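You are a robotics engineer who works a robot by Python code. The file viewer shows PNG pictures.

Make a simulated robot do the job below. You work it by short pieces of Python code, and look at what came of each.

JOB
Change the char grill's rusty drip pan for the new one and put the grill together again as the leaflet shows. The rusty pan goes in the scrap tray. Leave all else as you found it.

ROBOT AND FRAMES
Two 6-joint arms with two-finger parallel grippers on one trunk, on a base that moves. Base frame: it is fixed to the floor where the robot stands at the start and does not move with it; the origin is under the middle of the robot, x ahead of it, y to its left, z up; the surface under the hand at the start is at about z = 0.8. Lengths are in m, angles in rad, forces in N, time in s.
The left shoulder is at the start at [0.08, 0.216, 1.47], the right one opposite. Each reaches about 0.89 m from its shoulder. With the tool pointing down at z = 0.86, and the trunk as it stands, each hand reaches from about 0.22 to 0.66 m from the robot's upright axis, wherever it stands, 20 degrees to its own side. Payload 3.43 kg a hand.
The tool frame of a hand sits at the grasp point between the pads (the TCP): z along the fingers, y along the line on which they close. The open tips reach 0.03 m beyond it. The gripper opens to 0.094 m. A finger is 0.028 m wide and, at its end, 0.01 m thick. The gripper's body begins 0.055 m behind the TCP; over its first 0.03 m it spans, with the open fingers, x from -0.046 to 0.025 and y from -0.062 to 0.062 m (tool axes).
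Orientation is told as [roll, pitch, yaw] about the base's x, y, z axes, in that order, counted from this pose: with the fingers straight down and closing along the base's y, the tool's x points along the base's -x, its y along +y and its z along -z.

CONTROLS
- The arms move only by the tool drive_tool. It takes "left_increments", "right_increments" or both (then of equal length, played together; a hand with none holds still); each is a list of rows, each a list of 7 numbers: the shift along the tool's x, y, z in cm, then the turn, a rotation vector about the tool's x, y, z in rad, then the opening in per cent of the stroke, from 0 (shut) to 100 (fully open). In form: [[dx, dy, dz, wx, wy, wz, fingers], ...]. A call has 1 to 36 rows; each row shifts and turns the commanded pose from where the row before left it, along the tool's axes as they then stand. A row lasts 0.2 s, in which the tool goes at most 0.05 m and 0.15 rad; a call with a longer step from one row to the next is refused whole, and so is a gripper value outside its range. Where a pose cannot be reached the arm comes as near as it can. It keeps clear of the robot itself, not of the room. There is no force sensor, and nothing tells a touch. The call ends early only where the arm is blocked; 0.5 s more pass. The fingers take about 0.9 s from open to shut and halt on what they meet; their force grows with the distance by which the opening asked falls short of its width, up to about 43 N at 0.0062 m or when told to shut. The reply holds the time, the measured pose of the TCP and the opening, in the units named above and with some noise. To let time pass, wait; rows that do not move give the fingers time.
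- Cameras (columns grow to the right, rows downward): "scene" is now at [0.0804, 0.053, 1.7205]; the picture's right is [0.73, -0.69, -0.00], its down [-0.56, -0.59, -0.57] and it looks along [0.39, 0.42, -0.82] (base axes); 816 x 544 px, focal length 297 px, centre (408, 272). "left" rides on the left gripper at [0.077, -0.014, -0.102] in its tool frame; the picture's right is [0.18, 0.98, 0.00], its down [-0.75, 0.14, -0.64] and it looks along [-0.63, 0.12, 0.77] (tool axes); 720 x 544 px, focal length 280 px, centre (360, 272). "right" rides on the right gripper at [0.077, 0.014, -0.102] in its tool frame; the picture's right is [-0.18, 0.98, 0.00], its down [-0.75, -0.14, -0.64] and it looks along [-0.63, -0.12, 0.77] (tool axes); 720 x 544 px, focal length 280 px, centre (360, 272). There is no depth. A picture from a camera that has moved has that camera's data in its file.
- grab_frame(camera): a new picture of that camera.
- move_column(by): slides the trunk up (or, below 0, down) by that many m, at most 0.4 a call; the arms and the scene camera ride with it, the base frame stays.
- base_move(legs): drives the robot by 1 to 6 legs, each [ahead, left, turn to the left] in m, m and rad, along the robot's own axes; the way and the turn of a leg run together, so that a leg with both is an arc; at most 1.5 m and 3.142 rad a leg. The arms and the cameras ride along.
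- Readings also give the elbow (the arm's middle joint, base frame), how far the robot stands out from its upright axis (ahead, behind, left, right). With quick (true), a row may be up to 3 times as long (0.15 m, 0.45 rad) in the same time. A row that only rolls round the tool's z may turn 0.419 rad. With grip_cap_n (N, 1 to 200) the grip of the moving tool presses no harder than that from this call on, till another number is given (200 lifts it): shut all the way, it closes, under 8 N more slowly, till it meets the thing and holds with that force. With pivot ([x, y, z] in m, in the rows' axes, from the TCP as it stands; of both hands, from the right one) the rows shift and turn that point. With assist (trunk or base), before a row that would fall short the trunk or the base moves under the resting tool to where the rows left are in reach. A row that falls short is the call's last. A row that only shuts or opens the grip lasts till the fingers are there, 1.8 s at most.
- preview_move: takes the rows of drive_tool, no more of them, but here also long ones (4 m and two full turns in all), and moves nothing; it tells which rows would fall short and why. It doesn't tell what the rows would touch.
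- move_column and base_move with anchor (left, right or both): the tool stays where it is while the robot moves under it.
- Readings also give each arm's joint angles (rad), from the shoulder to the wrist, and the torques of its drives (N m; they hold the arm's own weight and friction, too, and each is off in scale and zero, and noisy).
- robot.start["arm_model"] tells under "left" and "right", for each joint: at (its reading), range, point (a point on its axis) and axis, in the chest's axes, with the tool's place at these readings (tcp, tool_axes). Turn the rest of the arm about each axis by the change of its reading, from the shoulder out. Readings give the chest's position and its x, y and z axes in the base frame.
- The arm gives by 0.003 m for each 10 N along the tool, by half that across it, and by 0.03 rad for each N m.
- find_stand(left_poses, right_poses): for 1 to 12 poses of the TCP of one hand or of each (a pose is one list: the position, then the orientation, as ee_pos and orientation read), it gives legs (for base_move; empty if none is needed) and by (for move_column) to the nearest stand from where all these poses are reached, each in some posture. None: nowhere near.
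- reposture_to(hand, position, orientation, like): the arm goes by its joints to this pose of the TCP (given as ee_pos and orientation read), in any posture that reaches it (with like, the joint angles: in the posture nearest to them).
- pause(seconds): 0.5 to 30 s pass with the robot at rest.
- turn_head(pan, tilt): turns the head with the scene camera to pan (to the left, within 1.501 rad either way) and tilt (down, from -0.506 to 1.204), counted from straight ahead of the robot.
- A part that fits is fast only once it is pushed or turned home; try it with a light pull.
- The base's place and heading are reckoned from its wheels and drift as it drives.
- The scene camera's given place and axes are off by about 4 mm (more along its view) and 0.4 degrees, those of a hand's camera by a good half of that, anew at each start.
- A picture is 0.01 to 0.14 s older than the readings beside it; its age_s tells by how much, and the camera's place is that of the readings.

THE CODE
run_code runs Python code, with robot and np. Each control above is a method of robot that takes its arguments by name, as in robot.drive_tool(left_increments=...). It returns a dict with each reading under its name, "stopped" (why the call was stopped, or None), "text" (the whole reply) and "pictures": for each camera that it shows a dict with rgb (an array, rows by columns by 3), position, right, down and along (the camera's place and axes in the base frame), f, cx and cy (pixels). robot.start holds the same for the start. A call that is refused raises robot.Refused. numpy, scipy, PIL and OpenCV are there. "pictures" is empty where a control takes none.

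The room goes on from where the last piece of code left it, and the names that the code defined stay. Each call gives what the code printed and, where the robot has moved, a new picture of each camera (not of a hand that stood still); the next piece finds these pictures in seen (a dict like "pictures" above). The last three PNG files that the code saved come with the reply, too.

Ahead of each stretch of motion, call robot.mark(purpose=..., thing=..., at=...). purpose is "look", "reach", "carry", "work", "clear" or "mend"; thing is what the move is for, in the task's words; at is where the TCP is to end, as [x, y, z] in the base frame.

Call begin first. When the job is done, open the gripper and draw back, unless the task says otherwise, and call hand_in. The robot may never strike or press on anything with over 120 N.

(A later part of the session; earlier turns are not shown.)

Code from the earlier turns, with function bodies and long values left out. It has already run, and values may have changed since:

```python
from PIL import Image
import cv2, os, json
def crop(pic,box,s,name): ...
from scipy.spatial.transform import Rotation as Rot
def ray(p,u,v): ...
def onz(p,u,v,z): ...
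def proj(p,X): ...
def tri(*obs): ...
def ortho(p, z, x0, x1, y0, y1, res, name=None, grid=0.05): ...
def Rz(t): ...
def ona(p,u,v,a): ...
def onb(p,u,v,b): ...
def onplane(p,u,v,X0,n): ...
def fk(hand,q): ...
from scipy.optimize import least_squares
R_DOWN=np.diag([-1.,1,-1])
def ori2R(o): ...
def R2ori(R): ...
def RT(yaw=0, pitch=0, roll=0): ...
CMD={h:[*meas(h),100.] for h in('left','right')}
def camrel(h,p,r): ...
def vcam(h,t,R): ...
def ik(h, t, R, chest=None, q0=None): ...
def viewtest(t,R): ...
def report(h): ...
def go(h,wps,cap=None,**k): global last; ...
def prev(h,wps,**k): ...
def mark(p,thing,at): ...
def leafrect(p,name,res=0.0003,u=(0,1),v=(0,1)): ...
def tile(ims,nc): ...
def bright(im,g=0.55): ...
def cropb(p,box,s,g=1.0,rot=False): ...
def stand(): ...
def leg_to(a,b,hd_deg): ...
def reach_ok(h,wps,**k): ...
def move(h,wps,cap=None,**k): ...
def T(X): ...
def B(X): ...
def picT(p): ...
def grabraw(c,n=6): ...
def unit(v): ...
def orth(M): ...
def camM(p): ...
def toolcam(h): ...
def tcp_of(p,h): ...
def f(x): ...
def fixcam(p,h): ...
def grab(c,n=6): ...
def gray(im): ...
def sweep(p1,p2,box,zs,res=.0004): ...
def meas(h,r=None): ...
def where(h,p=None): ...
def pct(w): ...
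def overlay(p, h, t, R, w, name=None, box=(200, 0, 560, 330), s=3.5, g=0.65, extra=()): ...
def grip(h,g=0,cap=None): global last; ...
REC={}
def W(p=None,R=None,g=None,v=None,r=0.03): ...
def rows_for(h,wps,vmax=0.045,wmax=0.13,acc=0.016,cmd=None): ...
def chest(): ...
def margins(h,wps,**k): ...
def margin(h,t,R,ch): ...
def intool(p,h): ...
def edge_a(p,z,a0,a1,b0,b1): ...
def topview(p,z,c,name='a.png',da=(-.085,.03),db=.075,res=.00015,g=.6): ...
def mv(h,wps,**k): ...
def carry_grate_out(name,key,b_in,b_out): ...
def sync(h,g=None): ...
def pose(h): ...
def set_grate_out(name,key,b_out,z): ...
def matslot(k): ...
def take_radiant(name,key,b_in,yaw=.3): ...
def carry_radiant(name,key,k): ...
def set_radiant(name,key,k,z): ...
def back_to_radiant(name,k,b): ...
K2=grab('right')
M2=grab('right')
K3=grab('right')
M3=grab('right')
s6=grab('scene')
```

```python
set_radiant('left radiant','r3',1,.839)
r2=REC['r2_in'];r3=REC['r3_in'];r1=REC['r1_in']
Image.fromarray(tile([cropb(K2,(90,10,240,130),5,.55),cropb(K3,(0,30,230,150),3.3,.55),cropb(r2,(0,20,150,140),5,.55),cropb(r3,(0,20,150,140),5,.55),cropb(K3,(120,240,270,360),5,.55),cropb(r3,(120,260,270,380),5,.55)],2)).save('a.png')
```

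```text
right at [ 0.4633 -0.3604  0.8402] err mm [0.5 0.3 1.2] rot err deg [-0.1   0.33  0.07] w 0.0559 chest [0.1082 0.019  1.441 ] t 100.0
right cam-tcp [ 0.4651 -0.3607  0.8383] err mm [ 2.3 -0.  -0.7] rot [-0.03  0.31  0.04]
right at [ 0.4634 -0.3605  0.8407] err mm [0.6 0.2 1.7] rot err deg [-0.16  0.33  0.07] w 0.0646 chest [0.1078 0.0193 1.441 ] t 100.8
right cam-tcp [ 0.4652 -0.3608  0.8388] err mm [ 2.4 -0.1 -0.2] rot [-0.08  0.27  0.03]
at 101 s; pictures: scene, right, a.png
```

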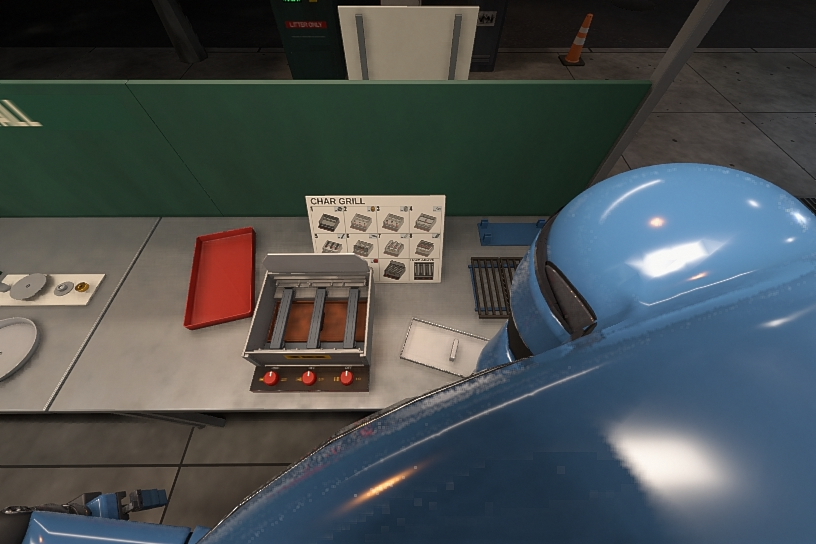

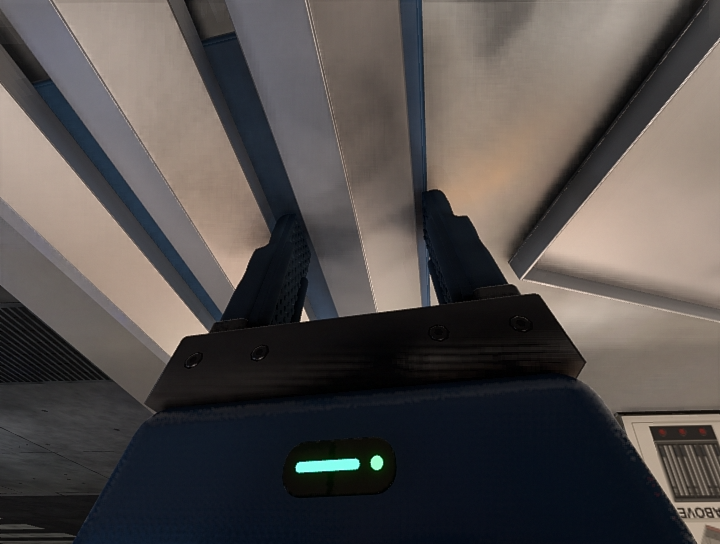

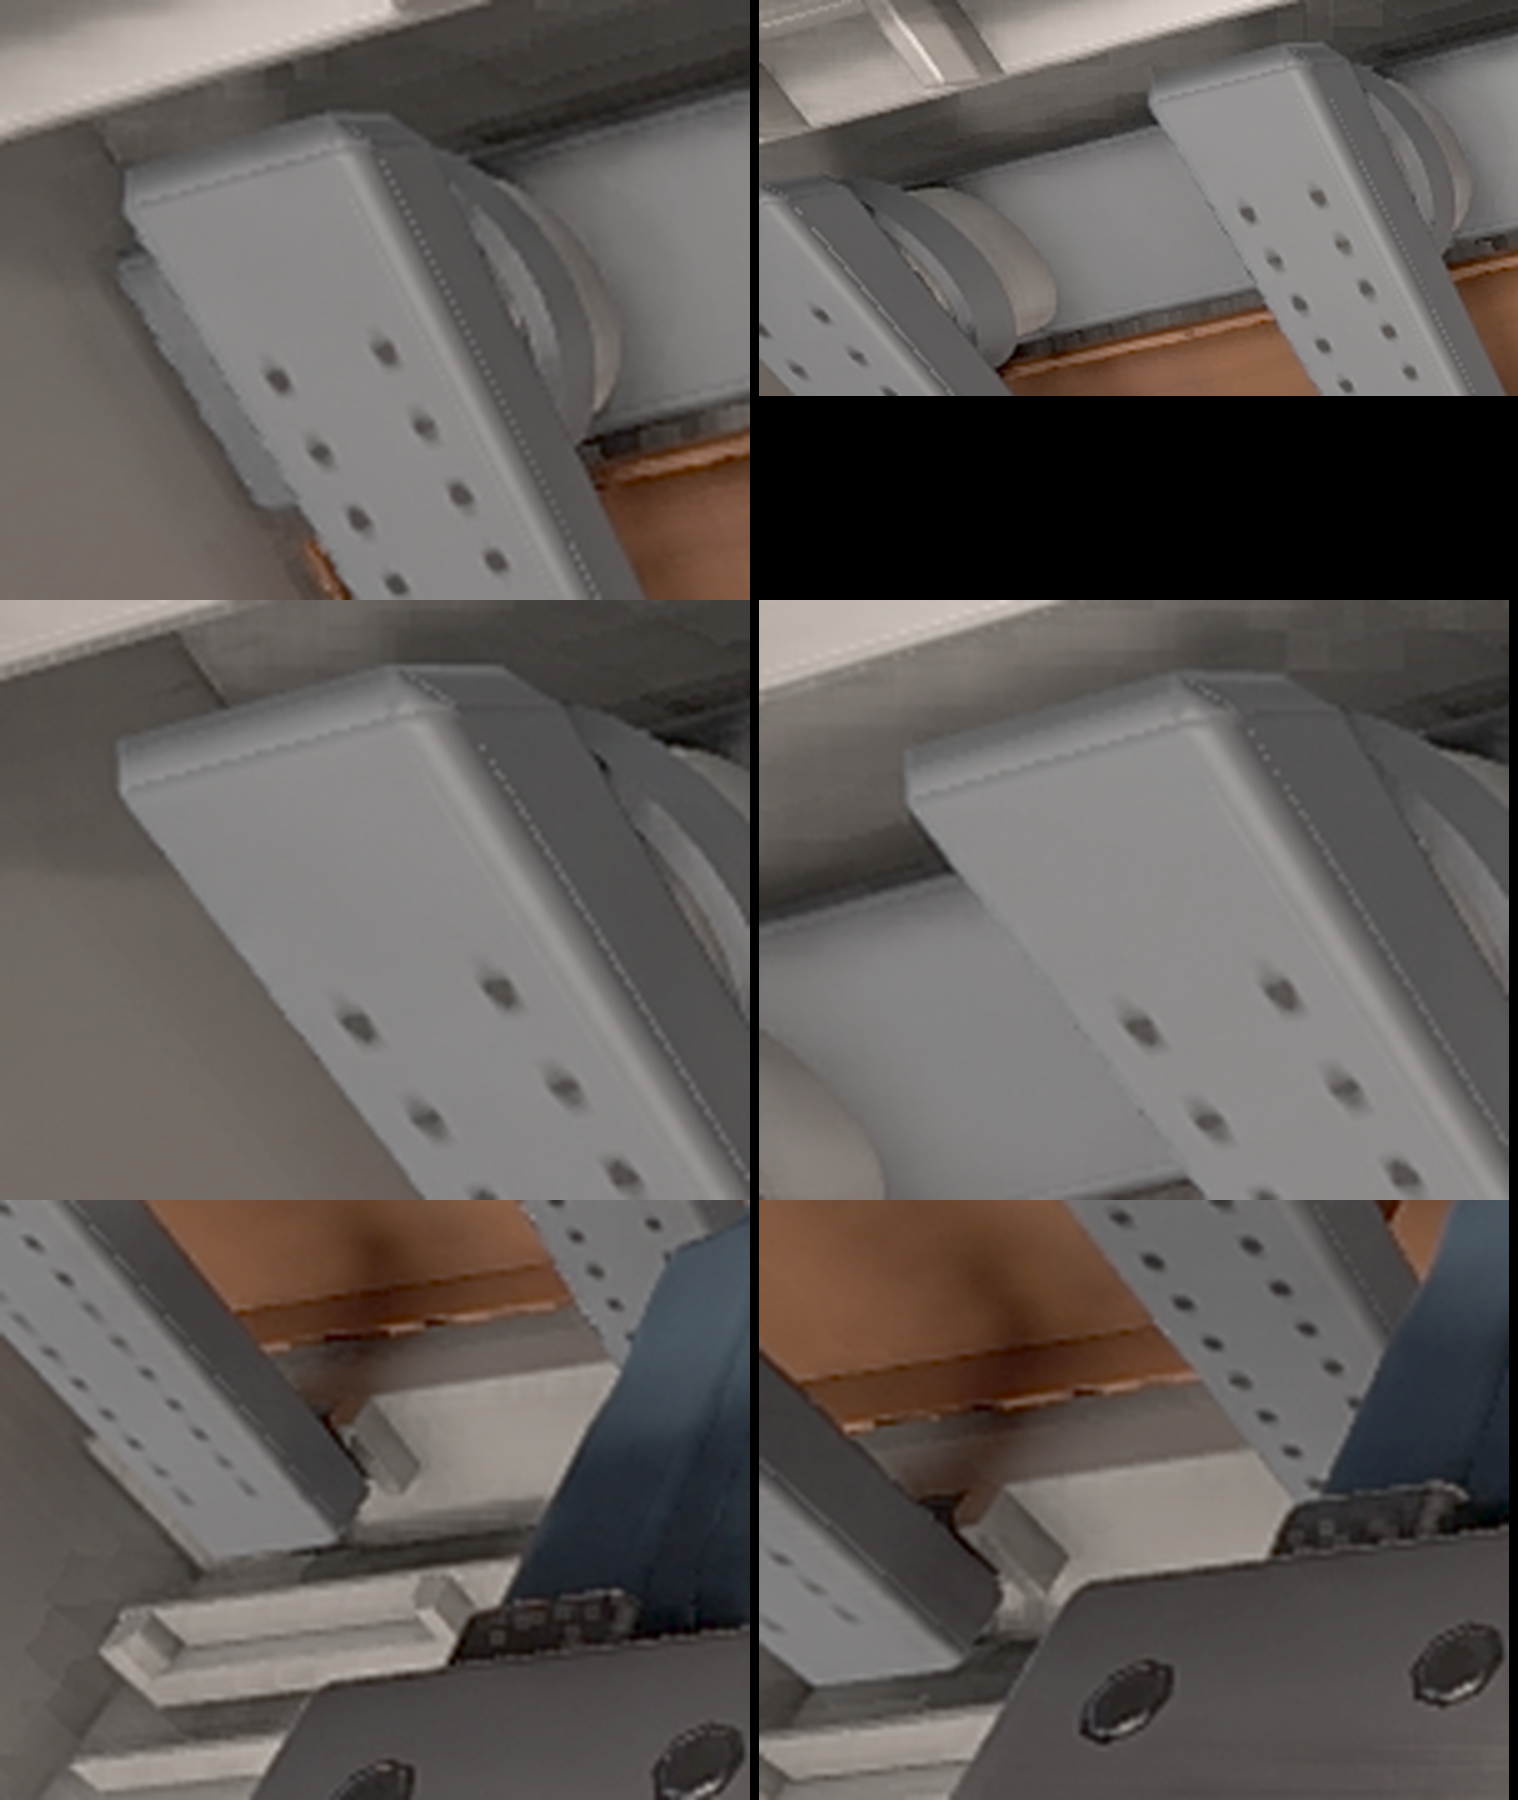

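```python
print('R hole -b',tri((K2,145.6,86),(r2,71.4,105.4)))
print('R hole +b',tri((K2,167,80.4),(r2,99.8,98.4),(K3,18.8,125.5)))
print('M hole -b',tri((K3,(1247-759)/3.3,30+213/3.3),(r3,(1138-759)/5,20+430/5)))
print('M hole +b',tri((K3,(1317-759)/3.3,30+197/3.3),(r3,(1280-759)/5,20+394/5)))
zs=np.arange(.85,.9,.0005)
print(sweep(K2,K3,(.50,.58,.19,.208),zs,.0003),sweep(K2,r2,(.49,.56,.19,.208),zs,.0003),sweep(K3,r3,(.49,.56,.291,.309),zs,.0003))
def side(p,b,a0,a1,z0,z1,res,grid=.01):
    As=np.arange(a0,a1,res);Zs=np.arange(z1,z0,-res);Aa,Zz=np.meshgrid(As,Zs)
    uv=proj(p,np.stack([Aa,np.full_like(Aa,b),Zz],-1)).astype(np.float32)
    im=bright(cv2.remap(np.ascontiguousarray(p['rgb']),uv[...,0]-.5,uv[...,1]-.5,cv2.INTER_CUBIC),.5);ov=im.copy()
    for a in np.arange(np.ceil(a0/grid)*grid,a1,grid): c=int(round((a-a0)/res));cv2.line(ov,(c,0),(c,9999),(0,255,255),1)
    for z in np.arange(np.ceil(z0/grid)*grid,z1,grid): r=int(round((z1-z)/res));cv2.line(ov,(0,r),(9999,r),(0,255,255),1)
    im=cv2.addWeighted(ov,.3,im,.7,0)
    for a in np.arange(np.ceil(a0/grid)*grid,a1,grid): cv2.putText(im,'%.2f'%a,(int((a-a0)/res)+2,10),0,.4,(255,255,0),1)
    for z in np.arange(np.ceil(z0/grid)*grid,z1,grid): cv2.putText(im,'%.2f'%z,(0,int((z1-z)/res)-2),0,.4,(255,255,0),1)
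    return im
Image.fromarray(np.vstack([side(p,.2135,.44,.69,.81,.89,.00018) for p in(K3,r3,r2)])).save('a.png')
```

```text
R hole -b (array([0.4872, 0.1925, 0.885 ]), [0.0002, 0.0002])
R hole +b (array([0.4871, 0.205 , 0.8838]), [0.0003, 0.0002, 0.0002])
M hole -b (array([0.4864, 0.2933, 0.8829]), [0.0002, 0.0002])
M hole +b (array([0.4863, 0.3062, 0.882 ]), [0.0003, 0.0003])
(np.float64(0.884), np.float64(0.83)) (np.float64(0.8845), np.float64(0.98)) (np.float64(0.881), np.float64(0.81))
at 101 s; pictures: a.png
```

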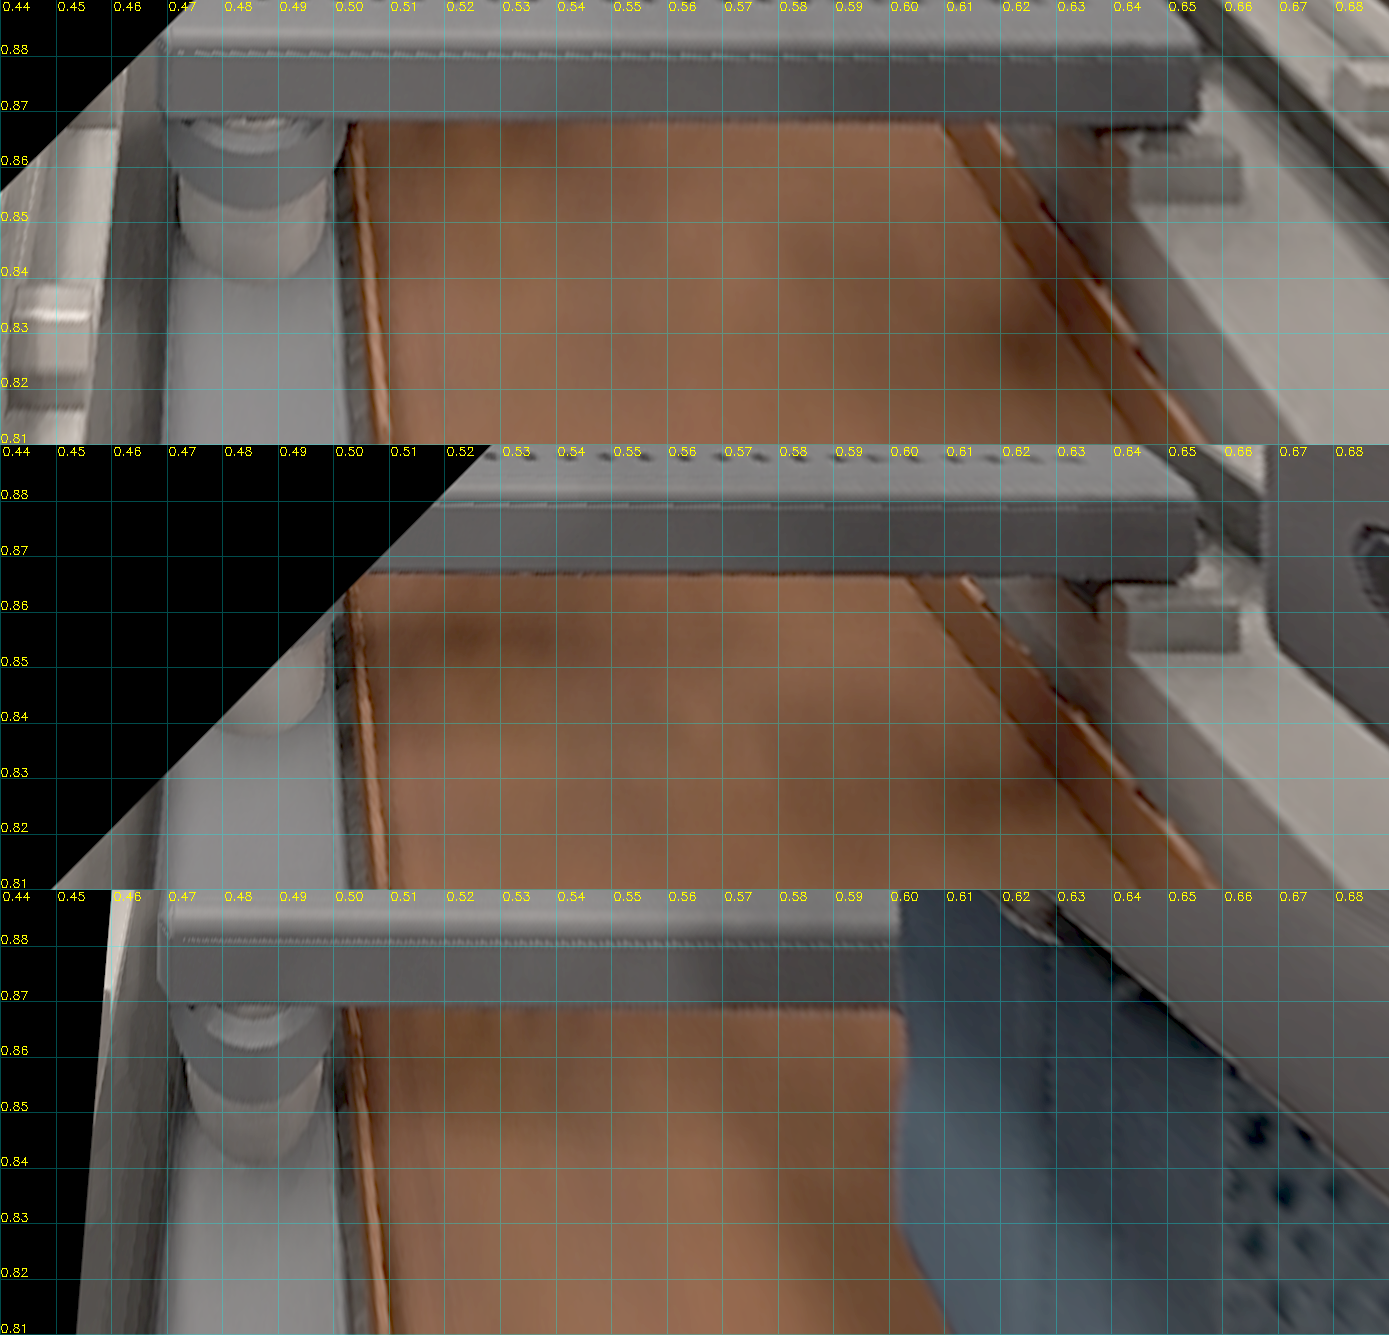

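```python
s=matslot(1);mark('reach','right burner',[.552,.199,.90])
wps=[W([*s,.885],g=pct(.065),r=.015),W([.585,-.24,.92],RT(5),r=.06),W([.61,-.08,.955],RT(1,3,3),r=.06),W([.556,.09,.984],RT(0,4,5),pct(.041),r=.04),W([.552,.199,.978],RT(0.2),r=.015),W([.552,.199,.94],v=.025)]
margins('right',wps);mv('right',wps)
B1=grab('right');topview(B1,.8835,[.55,.2],da=(-.1,.11),db=.12,res=.0002,g=.5);
```

```text
stretch 0.182 wrist [0.38 0.32 0.28 0.26 0.24 0.21 0.18 0.16 0.14 0.13 0.12 0.11 0.1  0.09 0.07 0.05 0.04 0.03 0.05 0.11 0.14]
right at [0.5513 0.1994 0.9411] err mm [-0.7  0.4  1.1] rot err deg [-0.17  0.06 -0.17] w 0.0406 chest [0.108  0.0194 1.441 ] t 105.4
right cam-tcp [0.5512 0.1995 0.9415] err mm [-0.8  0.5  1.5] rot [-0.07 -0.12 -0.24]
at 105 s; pictures: scene, right, a.png
```

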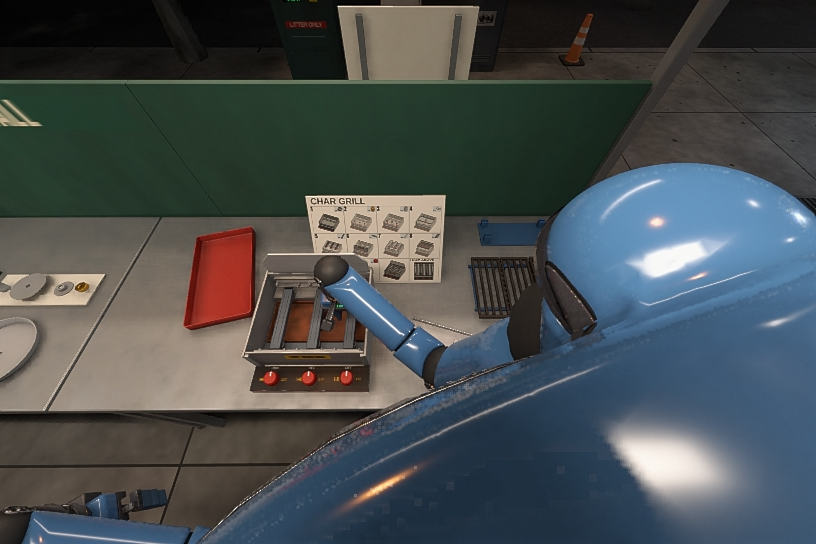

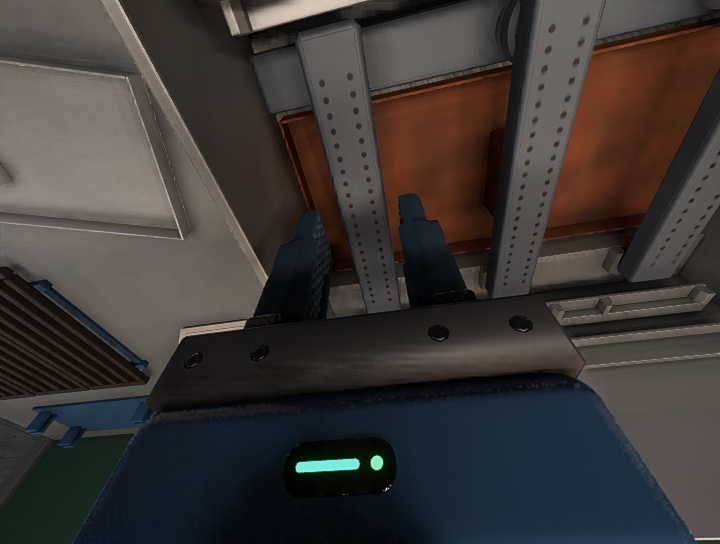

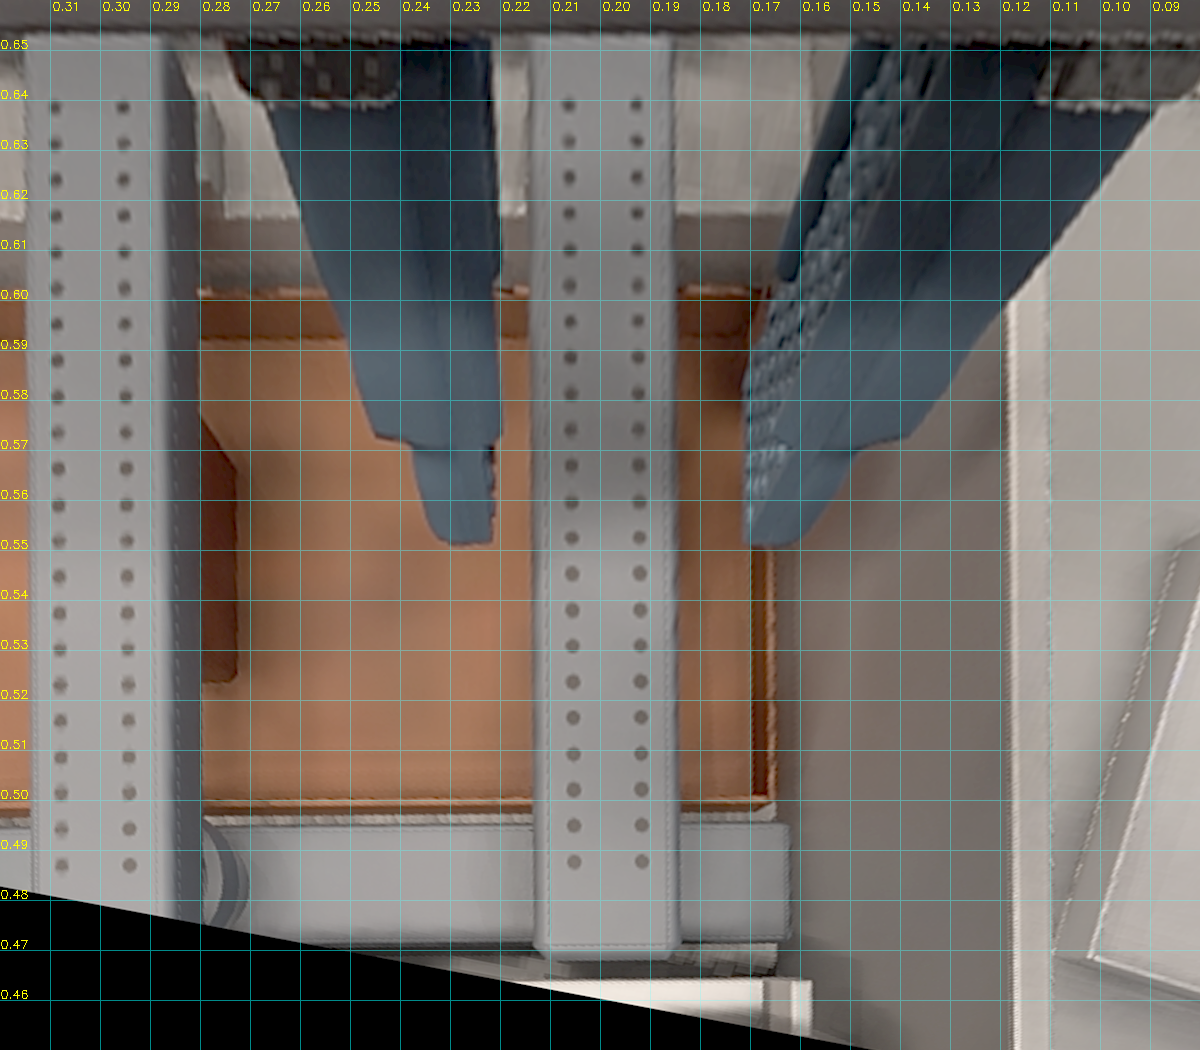

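```python
def Rtool2F(R): return R@R_DOWN.T   # tool orientation -> upright hand frame (x forward, y left, z up)
def find_holes(pc,Rb,tb,nrows=22,pitch=.00722,hw=.0068,first=-2,vis=None):
    # pc: camera dict in some frame; Rb,tb: guess of burner frame (origin at first hole row, top face)
    res=.0002;xs=np.arange(first*pitch,nrows*pitch,res);ys=np.arange(-.012,.012,res)
    Yy,Xx=np.meshgrid(ys,xs);Pw=np.stack([Xx,Yy,0*Xx],-1)@Rb.T+tb
    uv=proj(pc,Pw).astype(np.float32)
    g=cv2.remap(cv2.cvtColor(pc['rgb'],cv2.COLOR_RGB2GRAY).astype(np.float32),uv[...,0]-.5,uv[...,1]-.5,cv2.INTER_CUBIC,borderMode=cv2.BORDER_REPLICATE)
    g=np.log(np.maximum(g,0)+5);d=cv2.GaussianBlur(g,(0,0),8)-cv2.GaussianBlur(g,(0,0),4)
    hx=cv2.GaussianBlur(g,(0,0),5);Hxx=cv2.Sobel(hx,-1,2,0);Hyy=cv2.Sobel(hx,-1,0,2);Hxy=cv2.Sobel(hx,-1,1,1)
    lam=(Hxx+Hyy)/2-np.sqrt(((Hxx-Hyy)/2)**2+Hxy**2)
    mx=(lam==cv2.dilate(lam,np.ones((21,21))))&(lam>.35*np.percentile(lam,99.7));out=[]
    for r,c in zip(*np.nonzero(mx)):
        if r<8 or c<8 or r>len(xs)-9 or c>len(ys)-9: continue
        w=np.clip(d[r-7:r+8,c-7:c+8]-.4*d[r,c],0,None)
        if w.sum()<=0: continue
        rr=r+(w.sum(1)@np.arange(-7,8))/w.sum();cc=c+(w.sum(0)@np.arange(-7,8))/w.sum()
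        x=xs[0]+rr*res;y=ys[0]+cc*res;u=proj(pc,np.array([x,y,0])@Rb.T+tb)
        if 3<u[1]<305 and 3<u[0]<717: out.append((x,y,*u))
    return np.array(out)
def fit_burner(pc,t0,yaw0=0,maxrows=22,verbose=True):
    # returns first-row centre, yaw, pitch (deg) in the frame of pc
    x=np.array([*t0,np.radians(yaw0),0.]);pitch=.00722;hw=.0068
    def RR(x): return Rz(x[3])@Rot.from_euler('y',-x[4]).as_matrix()
    for it in range(3):
        h=find_holes(pc,RR(x),x[:3],maxrows)
        yc=np.median(np.where(h[:,1]>np.mean(h[:,1]),h[:,1]-hw,h[:,1]+hw));h=h[abs(abs(h[:,1]-yc)-hw)<.002]
        if it==0:
            x0=np.sort(h[:,0])[0];pairs=[v for v in np.sort(h[:,0]) if (abs(h[:,0]-v)<.001).sum()==2];x0=pairs[0]
            xsu=[x0];pl=pitch
            for v in pairs:
                if v-xsu[-1]>.004: xsu.append(v)
            pl=np.median(np.diff(xsu)[:8]);h=h[h[:,0]<x0+9.5*pl]
        else: x0=0;pl=pitch
        k=np.round((h[:,0]-x0)/pl);ok=(abs(h[:,0]-x0-k*pl)<.0018)&(k>=0)&(k<22);h=h[ok];k=k[ok]
        M=np.stack([k*pitch,np.sign(h[:,1]-yc)*hw,0*k],-1)
        s=least_squares(lambda x:np.r_[(proj(pc,M@RR(x).T+x[:3])-h[:,2:]).ravel(),x[4]*5],x,loss='soft_l1',f_scale=.3);x=s.x
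    if verbose: print('burner',x[:3],'yaw %.2f pitch %.2f'%tuple(np.degrees(x[3:])),'n',len(h),'rms %.2f'%np.sqrt(np.mean(s.fun**2)))
    return x
xb=fit_burner(B1,[.4877,.1985,.8835]);fit_burner(B1,[.487,.301,.8835]);fit_burner(intool(B1,'right'),[-.064,0,-.058])
mv('right',[W([.552,.1989,.90],RT(.35),v=.018)])
REC['b1_pre']=grab('right');fit_burner(intool(REC['b1_pre'],'right'),[-.064,0,-.0165]);
```

```text
burner [0.4878 0.1984 0.8828] yaw 0.42 pitch 0.13 n 44 rms 0.06
burner [0.4871 0.3012 0.8831] yaw 0.44 pitch 0.12 n 44 rms 0.09
burner [-0.0635 -0.001  -0.0586] yaw 0.47 pitch 0.01 n 44 rms 0.06
right at [0.5528 0.1999 0.8986] err mm [ 0.8  1.  -1.4] rot err deg [-0.11 -0.06  0.08] w 0.0406 chest [0.108  0.0195 1.441 ] t 106.5
right cam-tcp [0.5541 0.1998 0.8992] err mm [ 2.1  0.9 -0.8] rot [-0.1  -0.06  0.16]
burner [-0.0665 -0.0005 -0.0168] yaw -0.05 pitch 0.04 n 33 rms 0.07
at 106 s; pictures: scene, right
```

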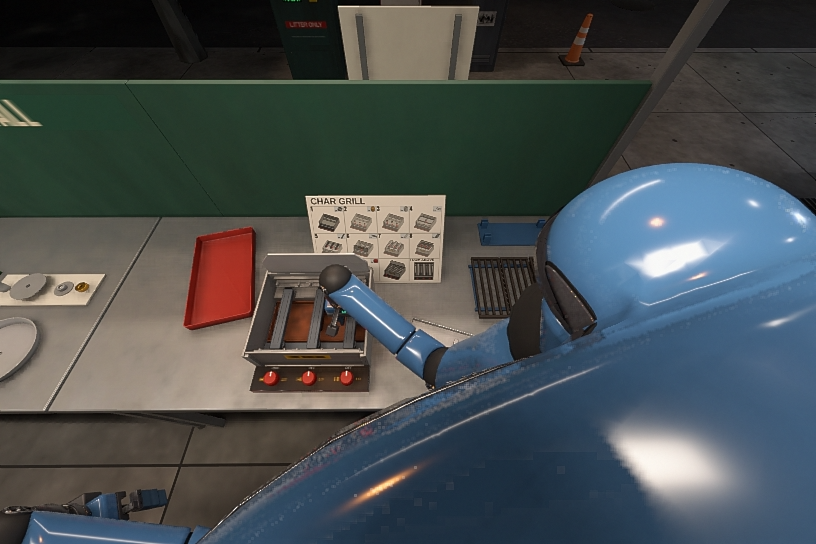

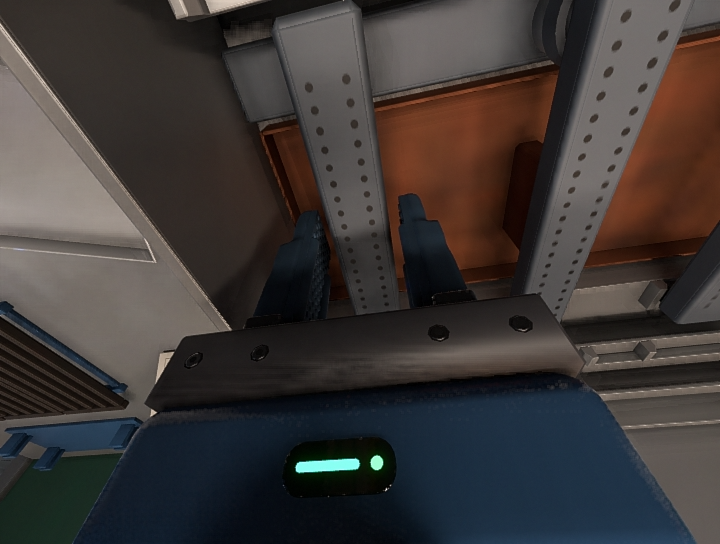

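```python
def rel(h,d,v=.01,dR=None):
    sync(h);t,R,g=CMD[h];move(h,[W(t+np.array(d),R if dR is None else dR@R,v=v)])
def inhand(p,guess=(-.066,0,-.0168),**k): return fit_burner(intool(p,'right'),guess,**k)
grip('right',0);REC['b1_in']=grab('right');REC['b1_pose']=pose('right');REC['b1_x']=inhand(REC['b1_in'])
mark('carry','right burner',[.76,-.2345,.852])
rel('right',[0,0,.02],v=.007)
REC['b1_up']=grab('right');inhand(REC['b1_up']);print(REC['b1_pose'][0],pose('right')[0])
Image.fromarray(tile([cropb(p,(200,0,600,160),3.5,.5) for p in(REC['b1_in'],REC['b1_up'])],1)).save('a.png')
```

```text
right at [0.5528 0.2    0.8982] err mm [ 0.8  1.1 -1.8] rot err deg [-0.11 -0.06  0.08] w 0.0296 chest [0.108  0.0193 1.441 ] t 107.2
burner [-0.0666 -0.0004 -0.0162] yaw -0.04 pitch 0.04 n 33 rms 0.07
right at [0.5524 0.2012 0.9195] err mm [-1.1  1.3  1. ] rot err deg [-0.02  0.11 -0.04] w 0.0296 chest [0.1084 0.0195 1.4409] t 108.3
burner [-0.0666 -0.0004 -0.0162] yaw -0.05 pitch 0.00 n 33 rms 0.06
[0.5535 0.1999 0.8985] [0.5521 0.2007 0.9189]
at 108 s; pictures: scene, right, a.png
```

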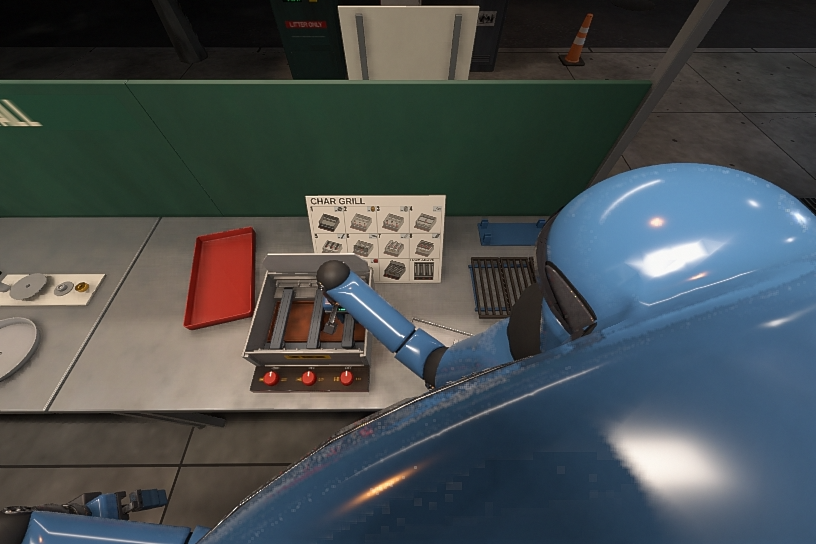

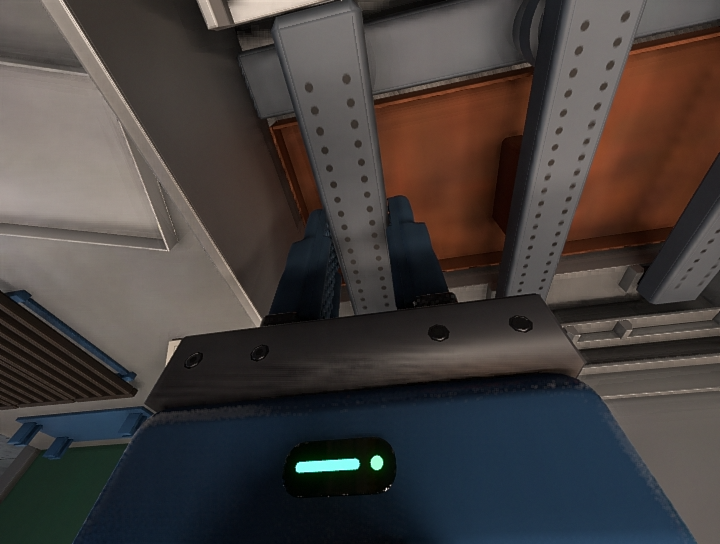

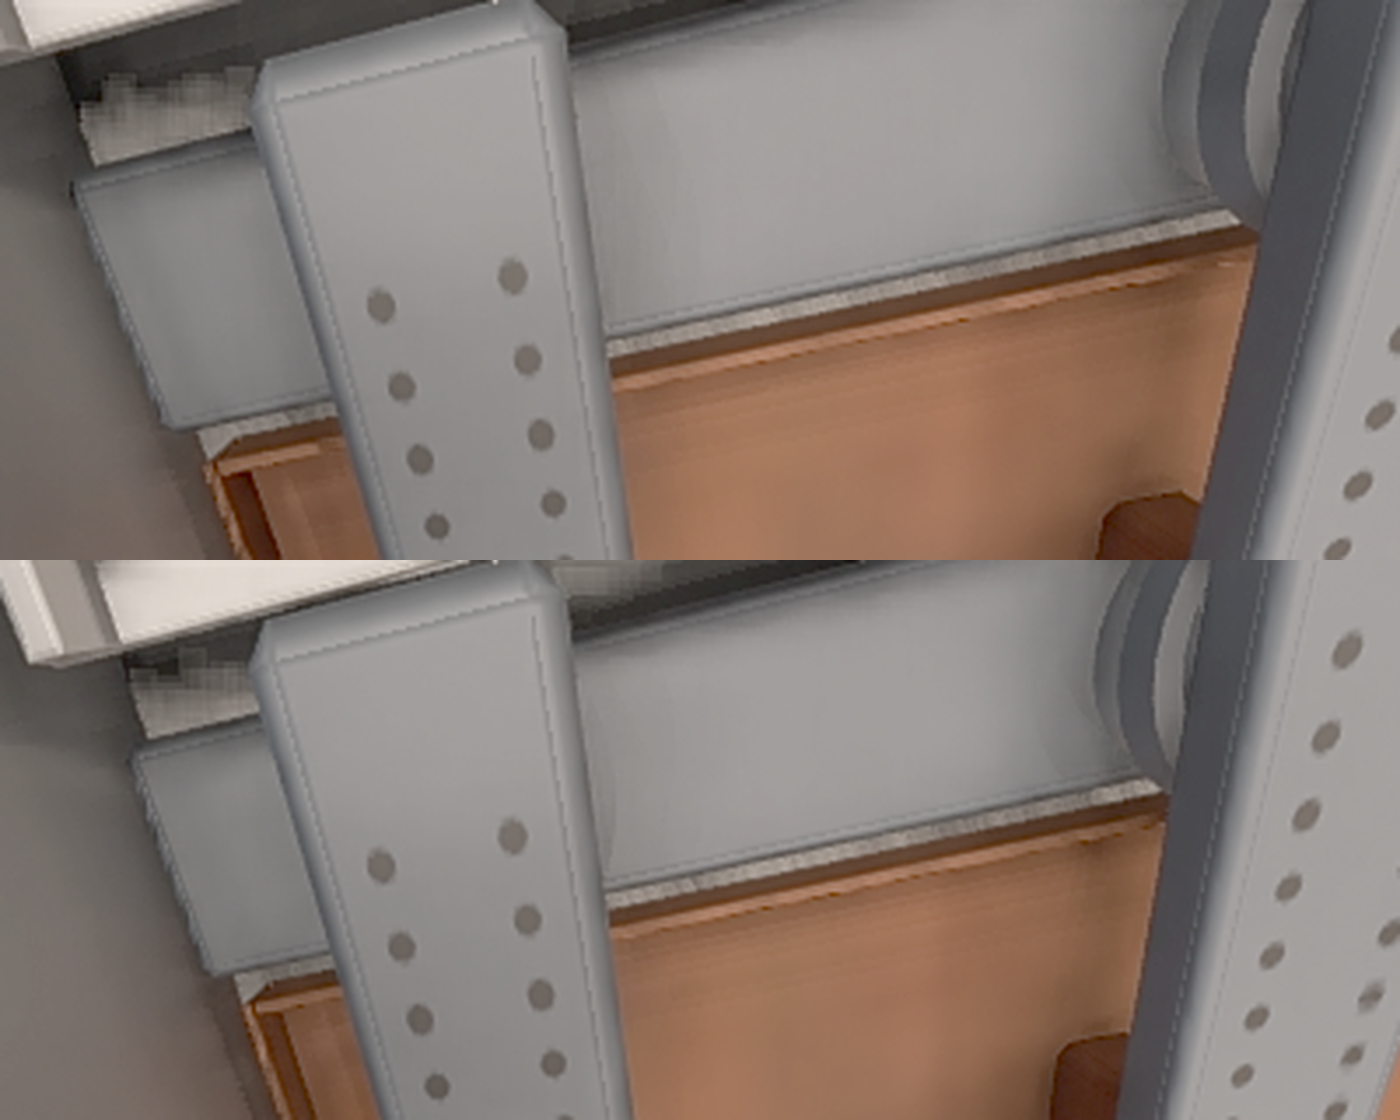

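```python
BSLOT={'b1':.76,'b2':.71,'b3':.66};BB=-.2345
def carry_burner(name,key):
    sync('right');t=CMD['right'][0];a=BSLOT[key]
    wps=[W([t[0],t[1],.965],r=.01,v=.03),W([t[0]+.001,t[1]-.004,.996],RT(0,0,9 if t[1]<.25 else 4),r=.012,v=.03),W([.558,.09,.999],RT(0,0,13),r=.03),W([.61,-.06,.955],RT(-28,2,3),r=.06),W([a,BB,.892],RT(-90),r=.02),W([a,BB,.872],v=.02)]
    margins('right',wps);mv('right',wps)
carry_burner('right burner','b1')
N1=grab('right');inhand(N1)
s7=grab('scene');Image.fromarray(cropb(s7,(235,245,385,400),6,.7)).save('b.png')
topview(N1,.818,[.76,-.2],da=(-.12,.08),db=.09,res=.0002,g=.5);
```

```text
stretch 0.082 wrist [0.16 0.09 0.07 0.07 0.08 0.07 0.06 0.06 0.06 0.07 0.08 0.1  0.12 0.14 0.16 0.19 0.21 0.24 0.28 0.32 0.35 0.4  0.44]
right at [ 0.76   -0.2367  0.8705] err mm [ 0.  -2.2 -1.5] rot err deg [ 0.23 -0.34 -0.21] w 0.0296 chest [0.1087 0.019  1.441 ] t 113.4
right cam-tcp [ 0.7604 -0.2368  0.8701] err mm [ 0.4 -2.3 -1.9] rot [ 0.25 -0.28 -0.17]
burner [-0.0665 -0.0004 -0.0162] yaw -0.05 pitch -0.00 n 33 rms 0.07
at 113 s; pictures: scene, right, b.png, a.png
```

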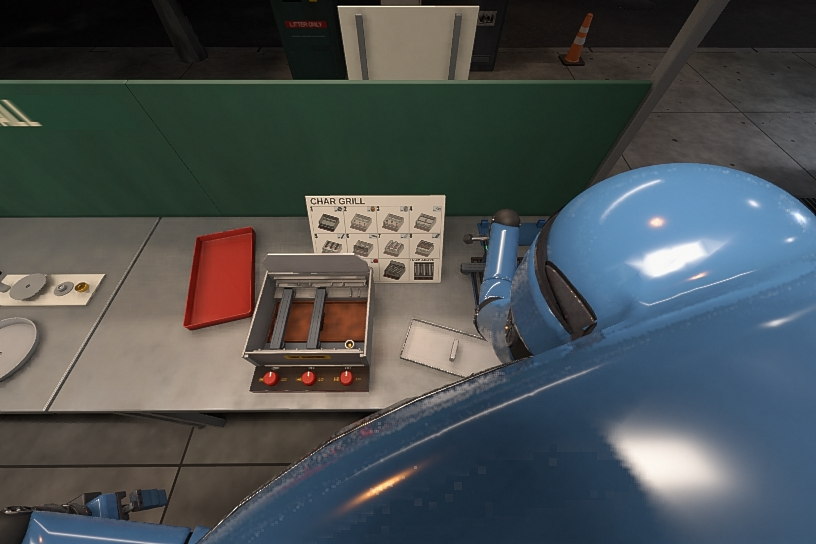

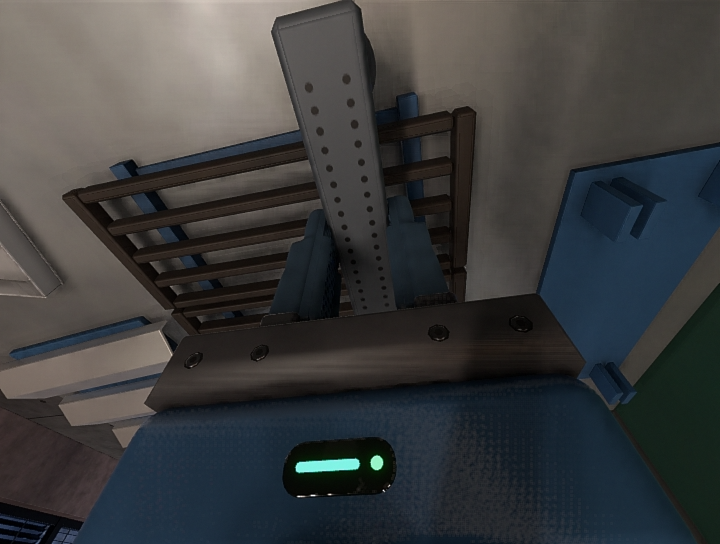

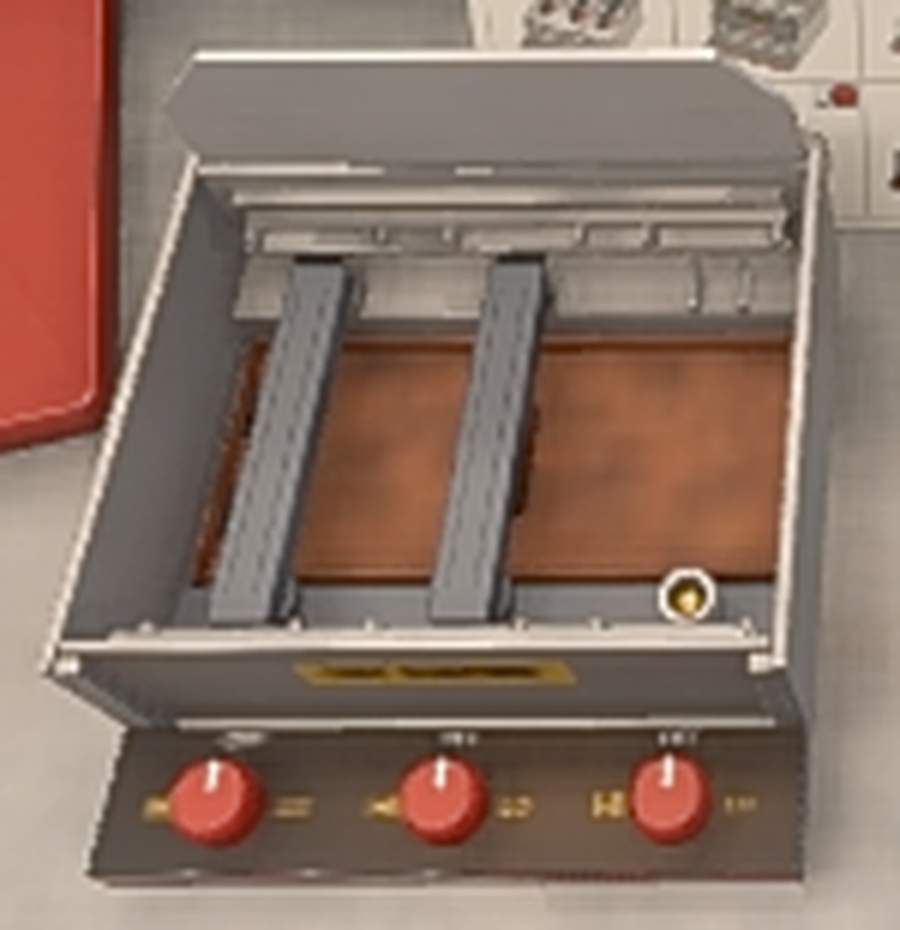

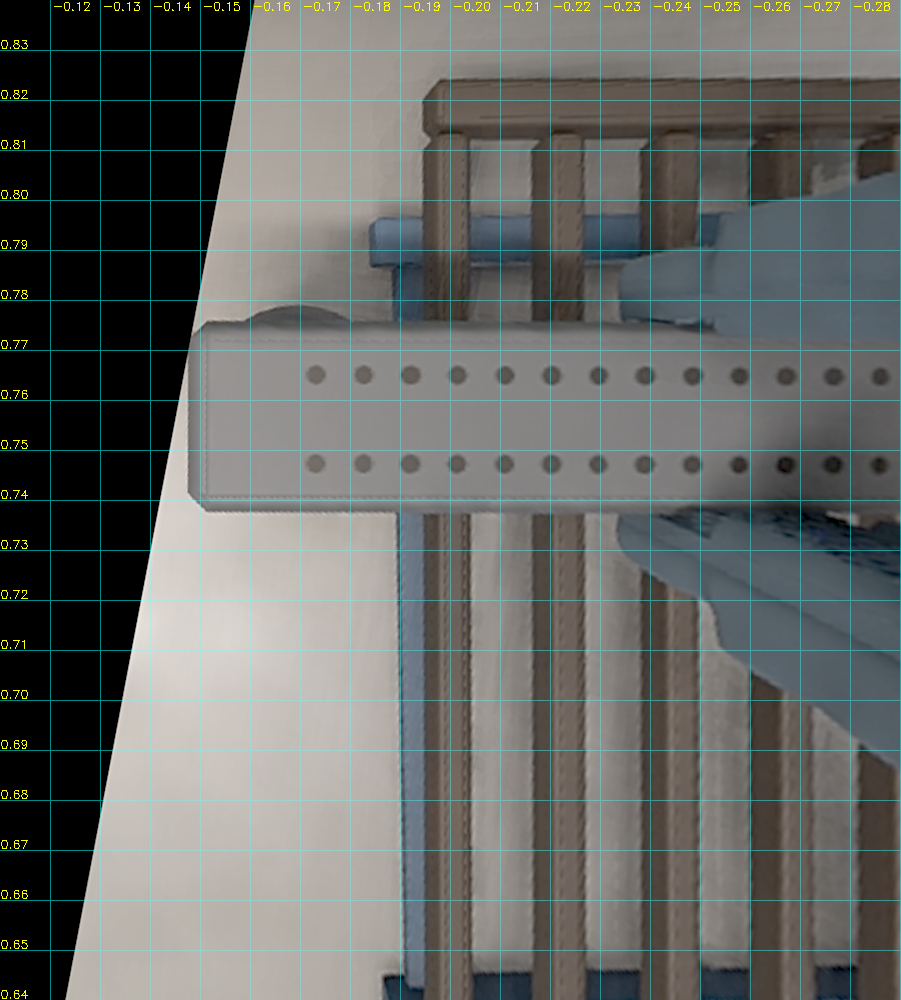

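```python
def set_burner(name,key,z=.8515):
    a=BSLOT[key];mv('right',[W([a,BB,z],RT(-90),v=.012)])
    REC[key+'_out']=grab('right');REC[key+'_outpose']=pose('right');inhand(REC[key+'_out'])
    mark('clear',name,[a,BB,.89]);grip('right',pct(.039));REC[key+'_rel']=grab('right');REC[key+'_relx']=inhand(REC[key+'_rel']);where('right')
def to_burner(name,b):
    mark('reach',name,[.552,b,.9]);sync('right');t=CMD['right'][0]
    wps=[W([t[0],t[1],.895],r=.015),W([.61,-.06,.955],RT(-28,3,3),r=.06),W([.556,.09,.984],RT(0,4,5),r=.04),W([.552,b,.978],RT(.3),r=.02),W([.552,b,.935],v=.025)]
    margins('right',wps);mv('right',wps)
set_burner('right burner','b1')
to_burner('middle burner',.301)
B2=grab('right');xb=fit_burner(B2,[.4877,.301,.8835]);print(inhand(B2,(-.064,0,-.052)))
topview(B2,.866,[.55,.25],da=(-.11,.12),db=.14,res=.0002,g=.5);
```

```text
right at [ 0.7599 -0.2327  0.8551] err mm [-0.1  1.8  3.6] rot err deg [-1.03 -0.11  0.02] w 0.0297 chest [0.1074 0.0182 1.4407] t 114.2
right cam-tcp [ 0.7612 -0.2336  0.8555] err mm [1.2 0.9 4. ] rot [-1.07 -0.02  0.04]
burner [-0.0669 -0.0003 -0.0198] yaw -0.12 pitch 3.06 n 32 rms 0.08
right at [ 0.7588 -0.2342  0.8517] err mm [-1.2  0.3  0.2] rot err deg [-0.23 -0.12  0.54] w 0.0385 chest [0.1086 0.0194 1.4407] t 114.9
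burner [-0.0663  0.0001 -0.0176] yaw -0.52 pitch 4.29 n 31 rms 0.08
right cam-tcp [ 0.7601 -0.2341  0.8523] err mm [0.1 0.4 0.8] rot [-0.22 -0.03  0.48]
stretch 0.079 wrist [0.46 0.39 0.35 0.32 0.29 0.25 0.22 0.2  0.18 0.16 0.14 0.13 0.11 0.1  0.08 0.07 0.06 0.06 0.07 0.09 0.11 0.16 0.22 0.25]
right at [0.5559 0.3002 0.9361] err mm [ 3.9 -0.8  1.1] rot err deg [ 0.29  0.29 -0.1 ] w 0.0385 chest [0.1085 0.0194 1.4408] t 120.1
right cam-tcp [0.555  0.3018 0.9362] err mm [3.  0.8 1.2] rot [ 0.25  0.21 -0.15]
burner [0.4855 0.3013 0.8823] yaw 0.44 pitch 0.01 n 44 rms 0.06
burner [-0.0692 -0.0006 -0.0542] yaw 0.30 pitch 0.21 n 44 rms 0.06
[-0.0692 -0.0006 -0.0542  0.0052  0.0037]
at 120 s; pictures: scene, right, a.png
```

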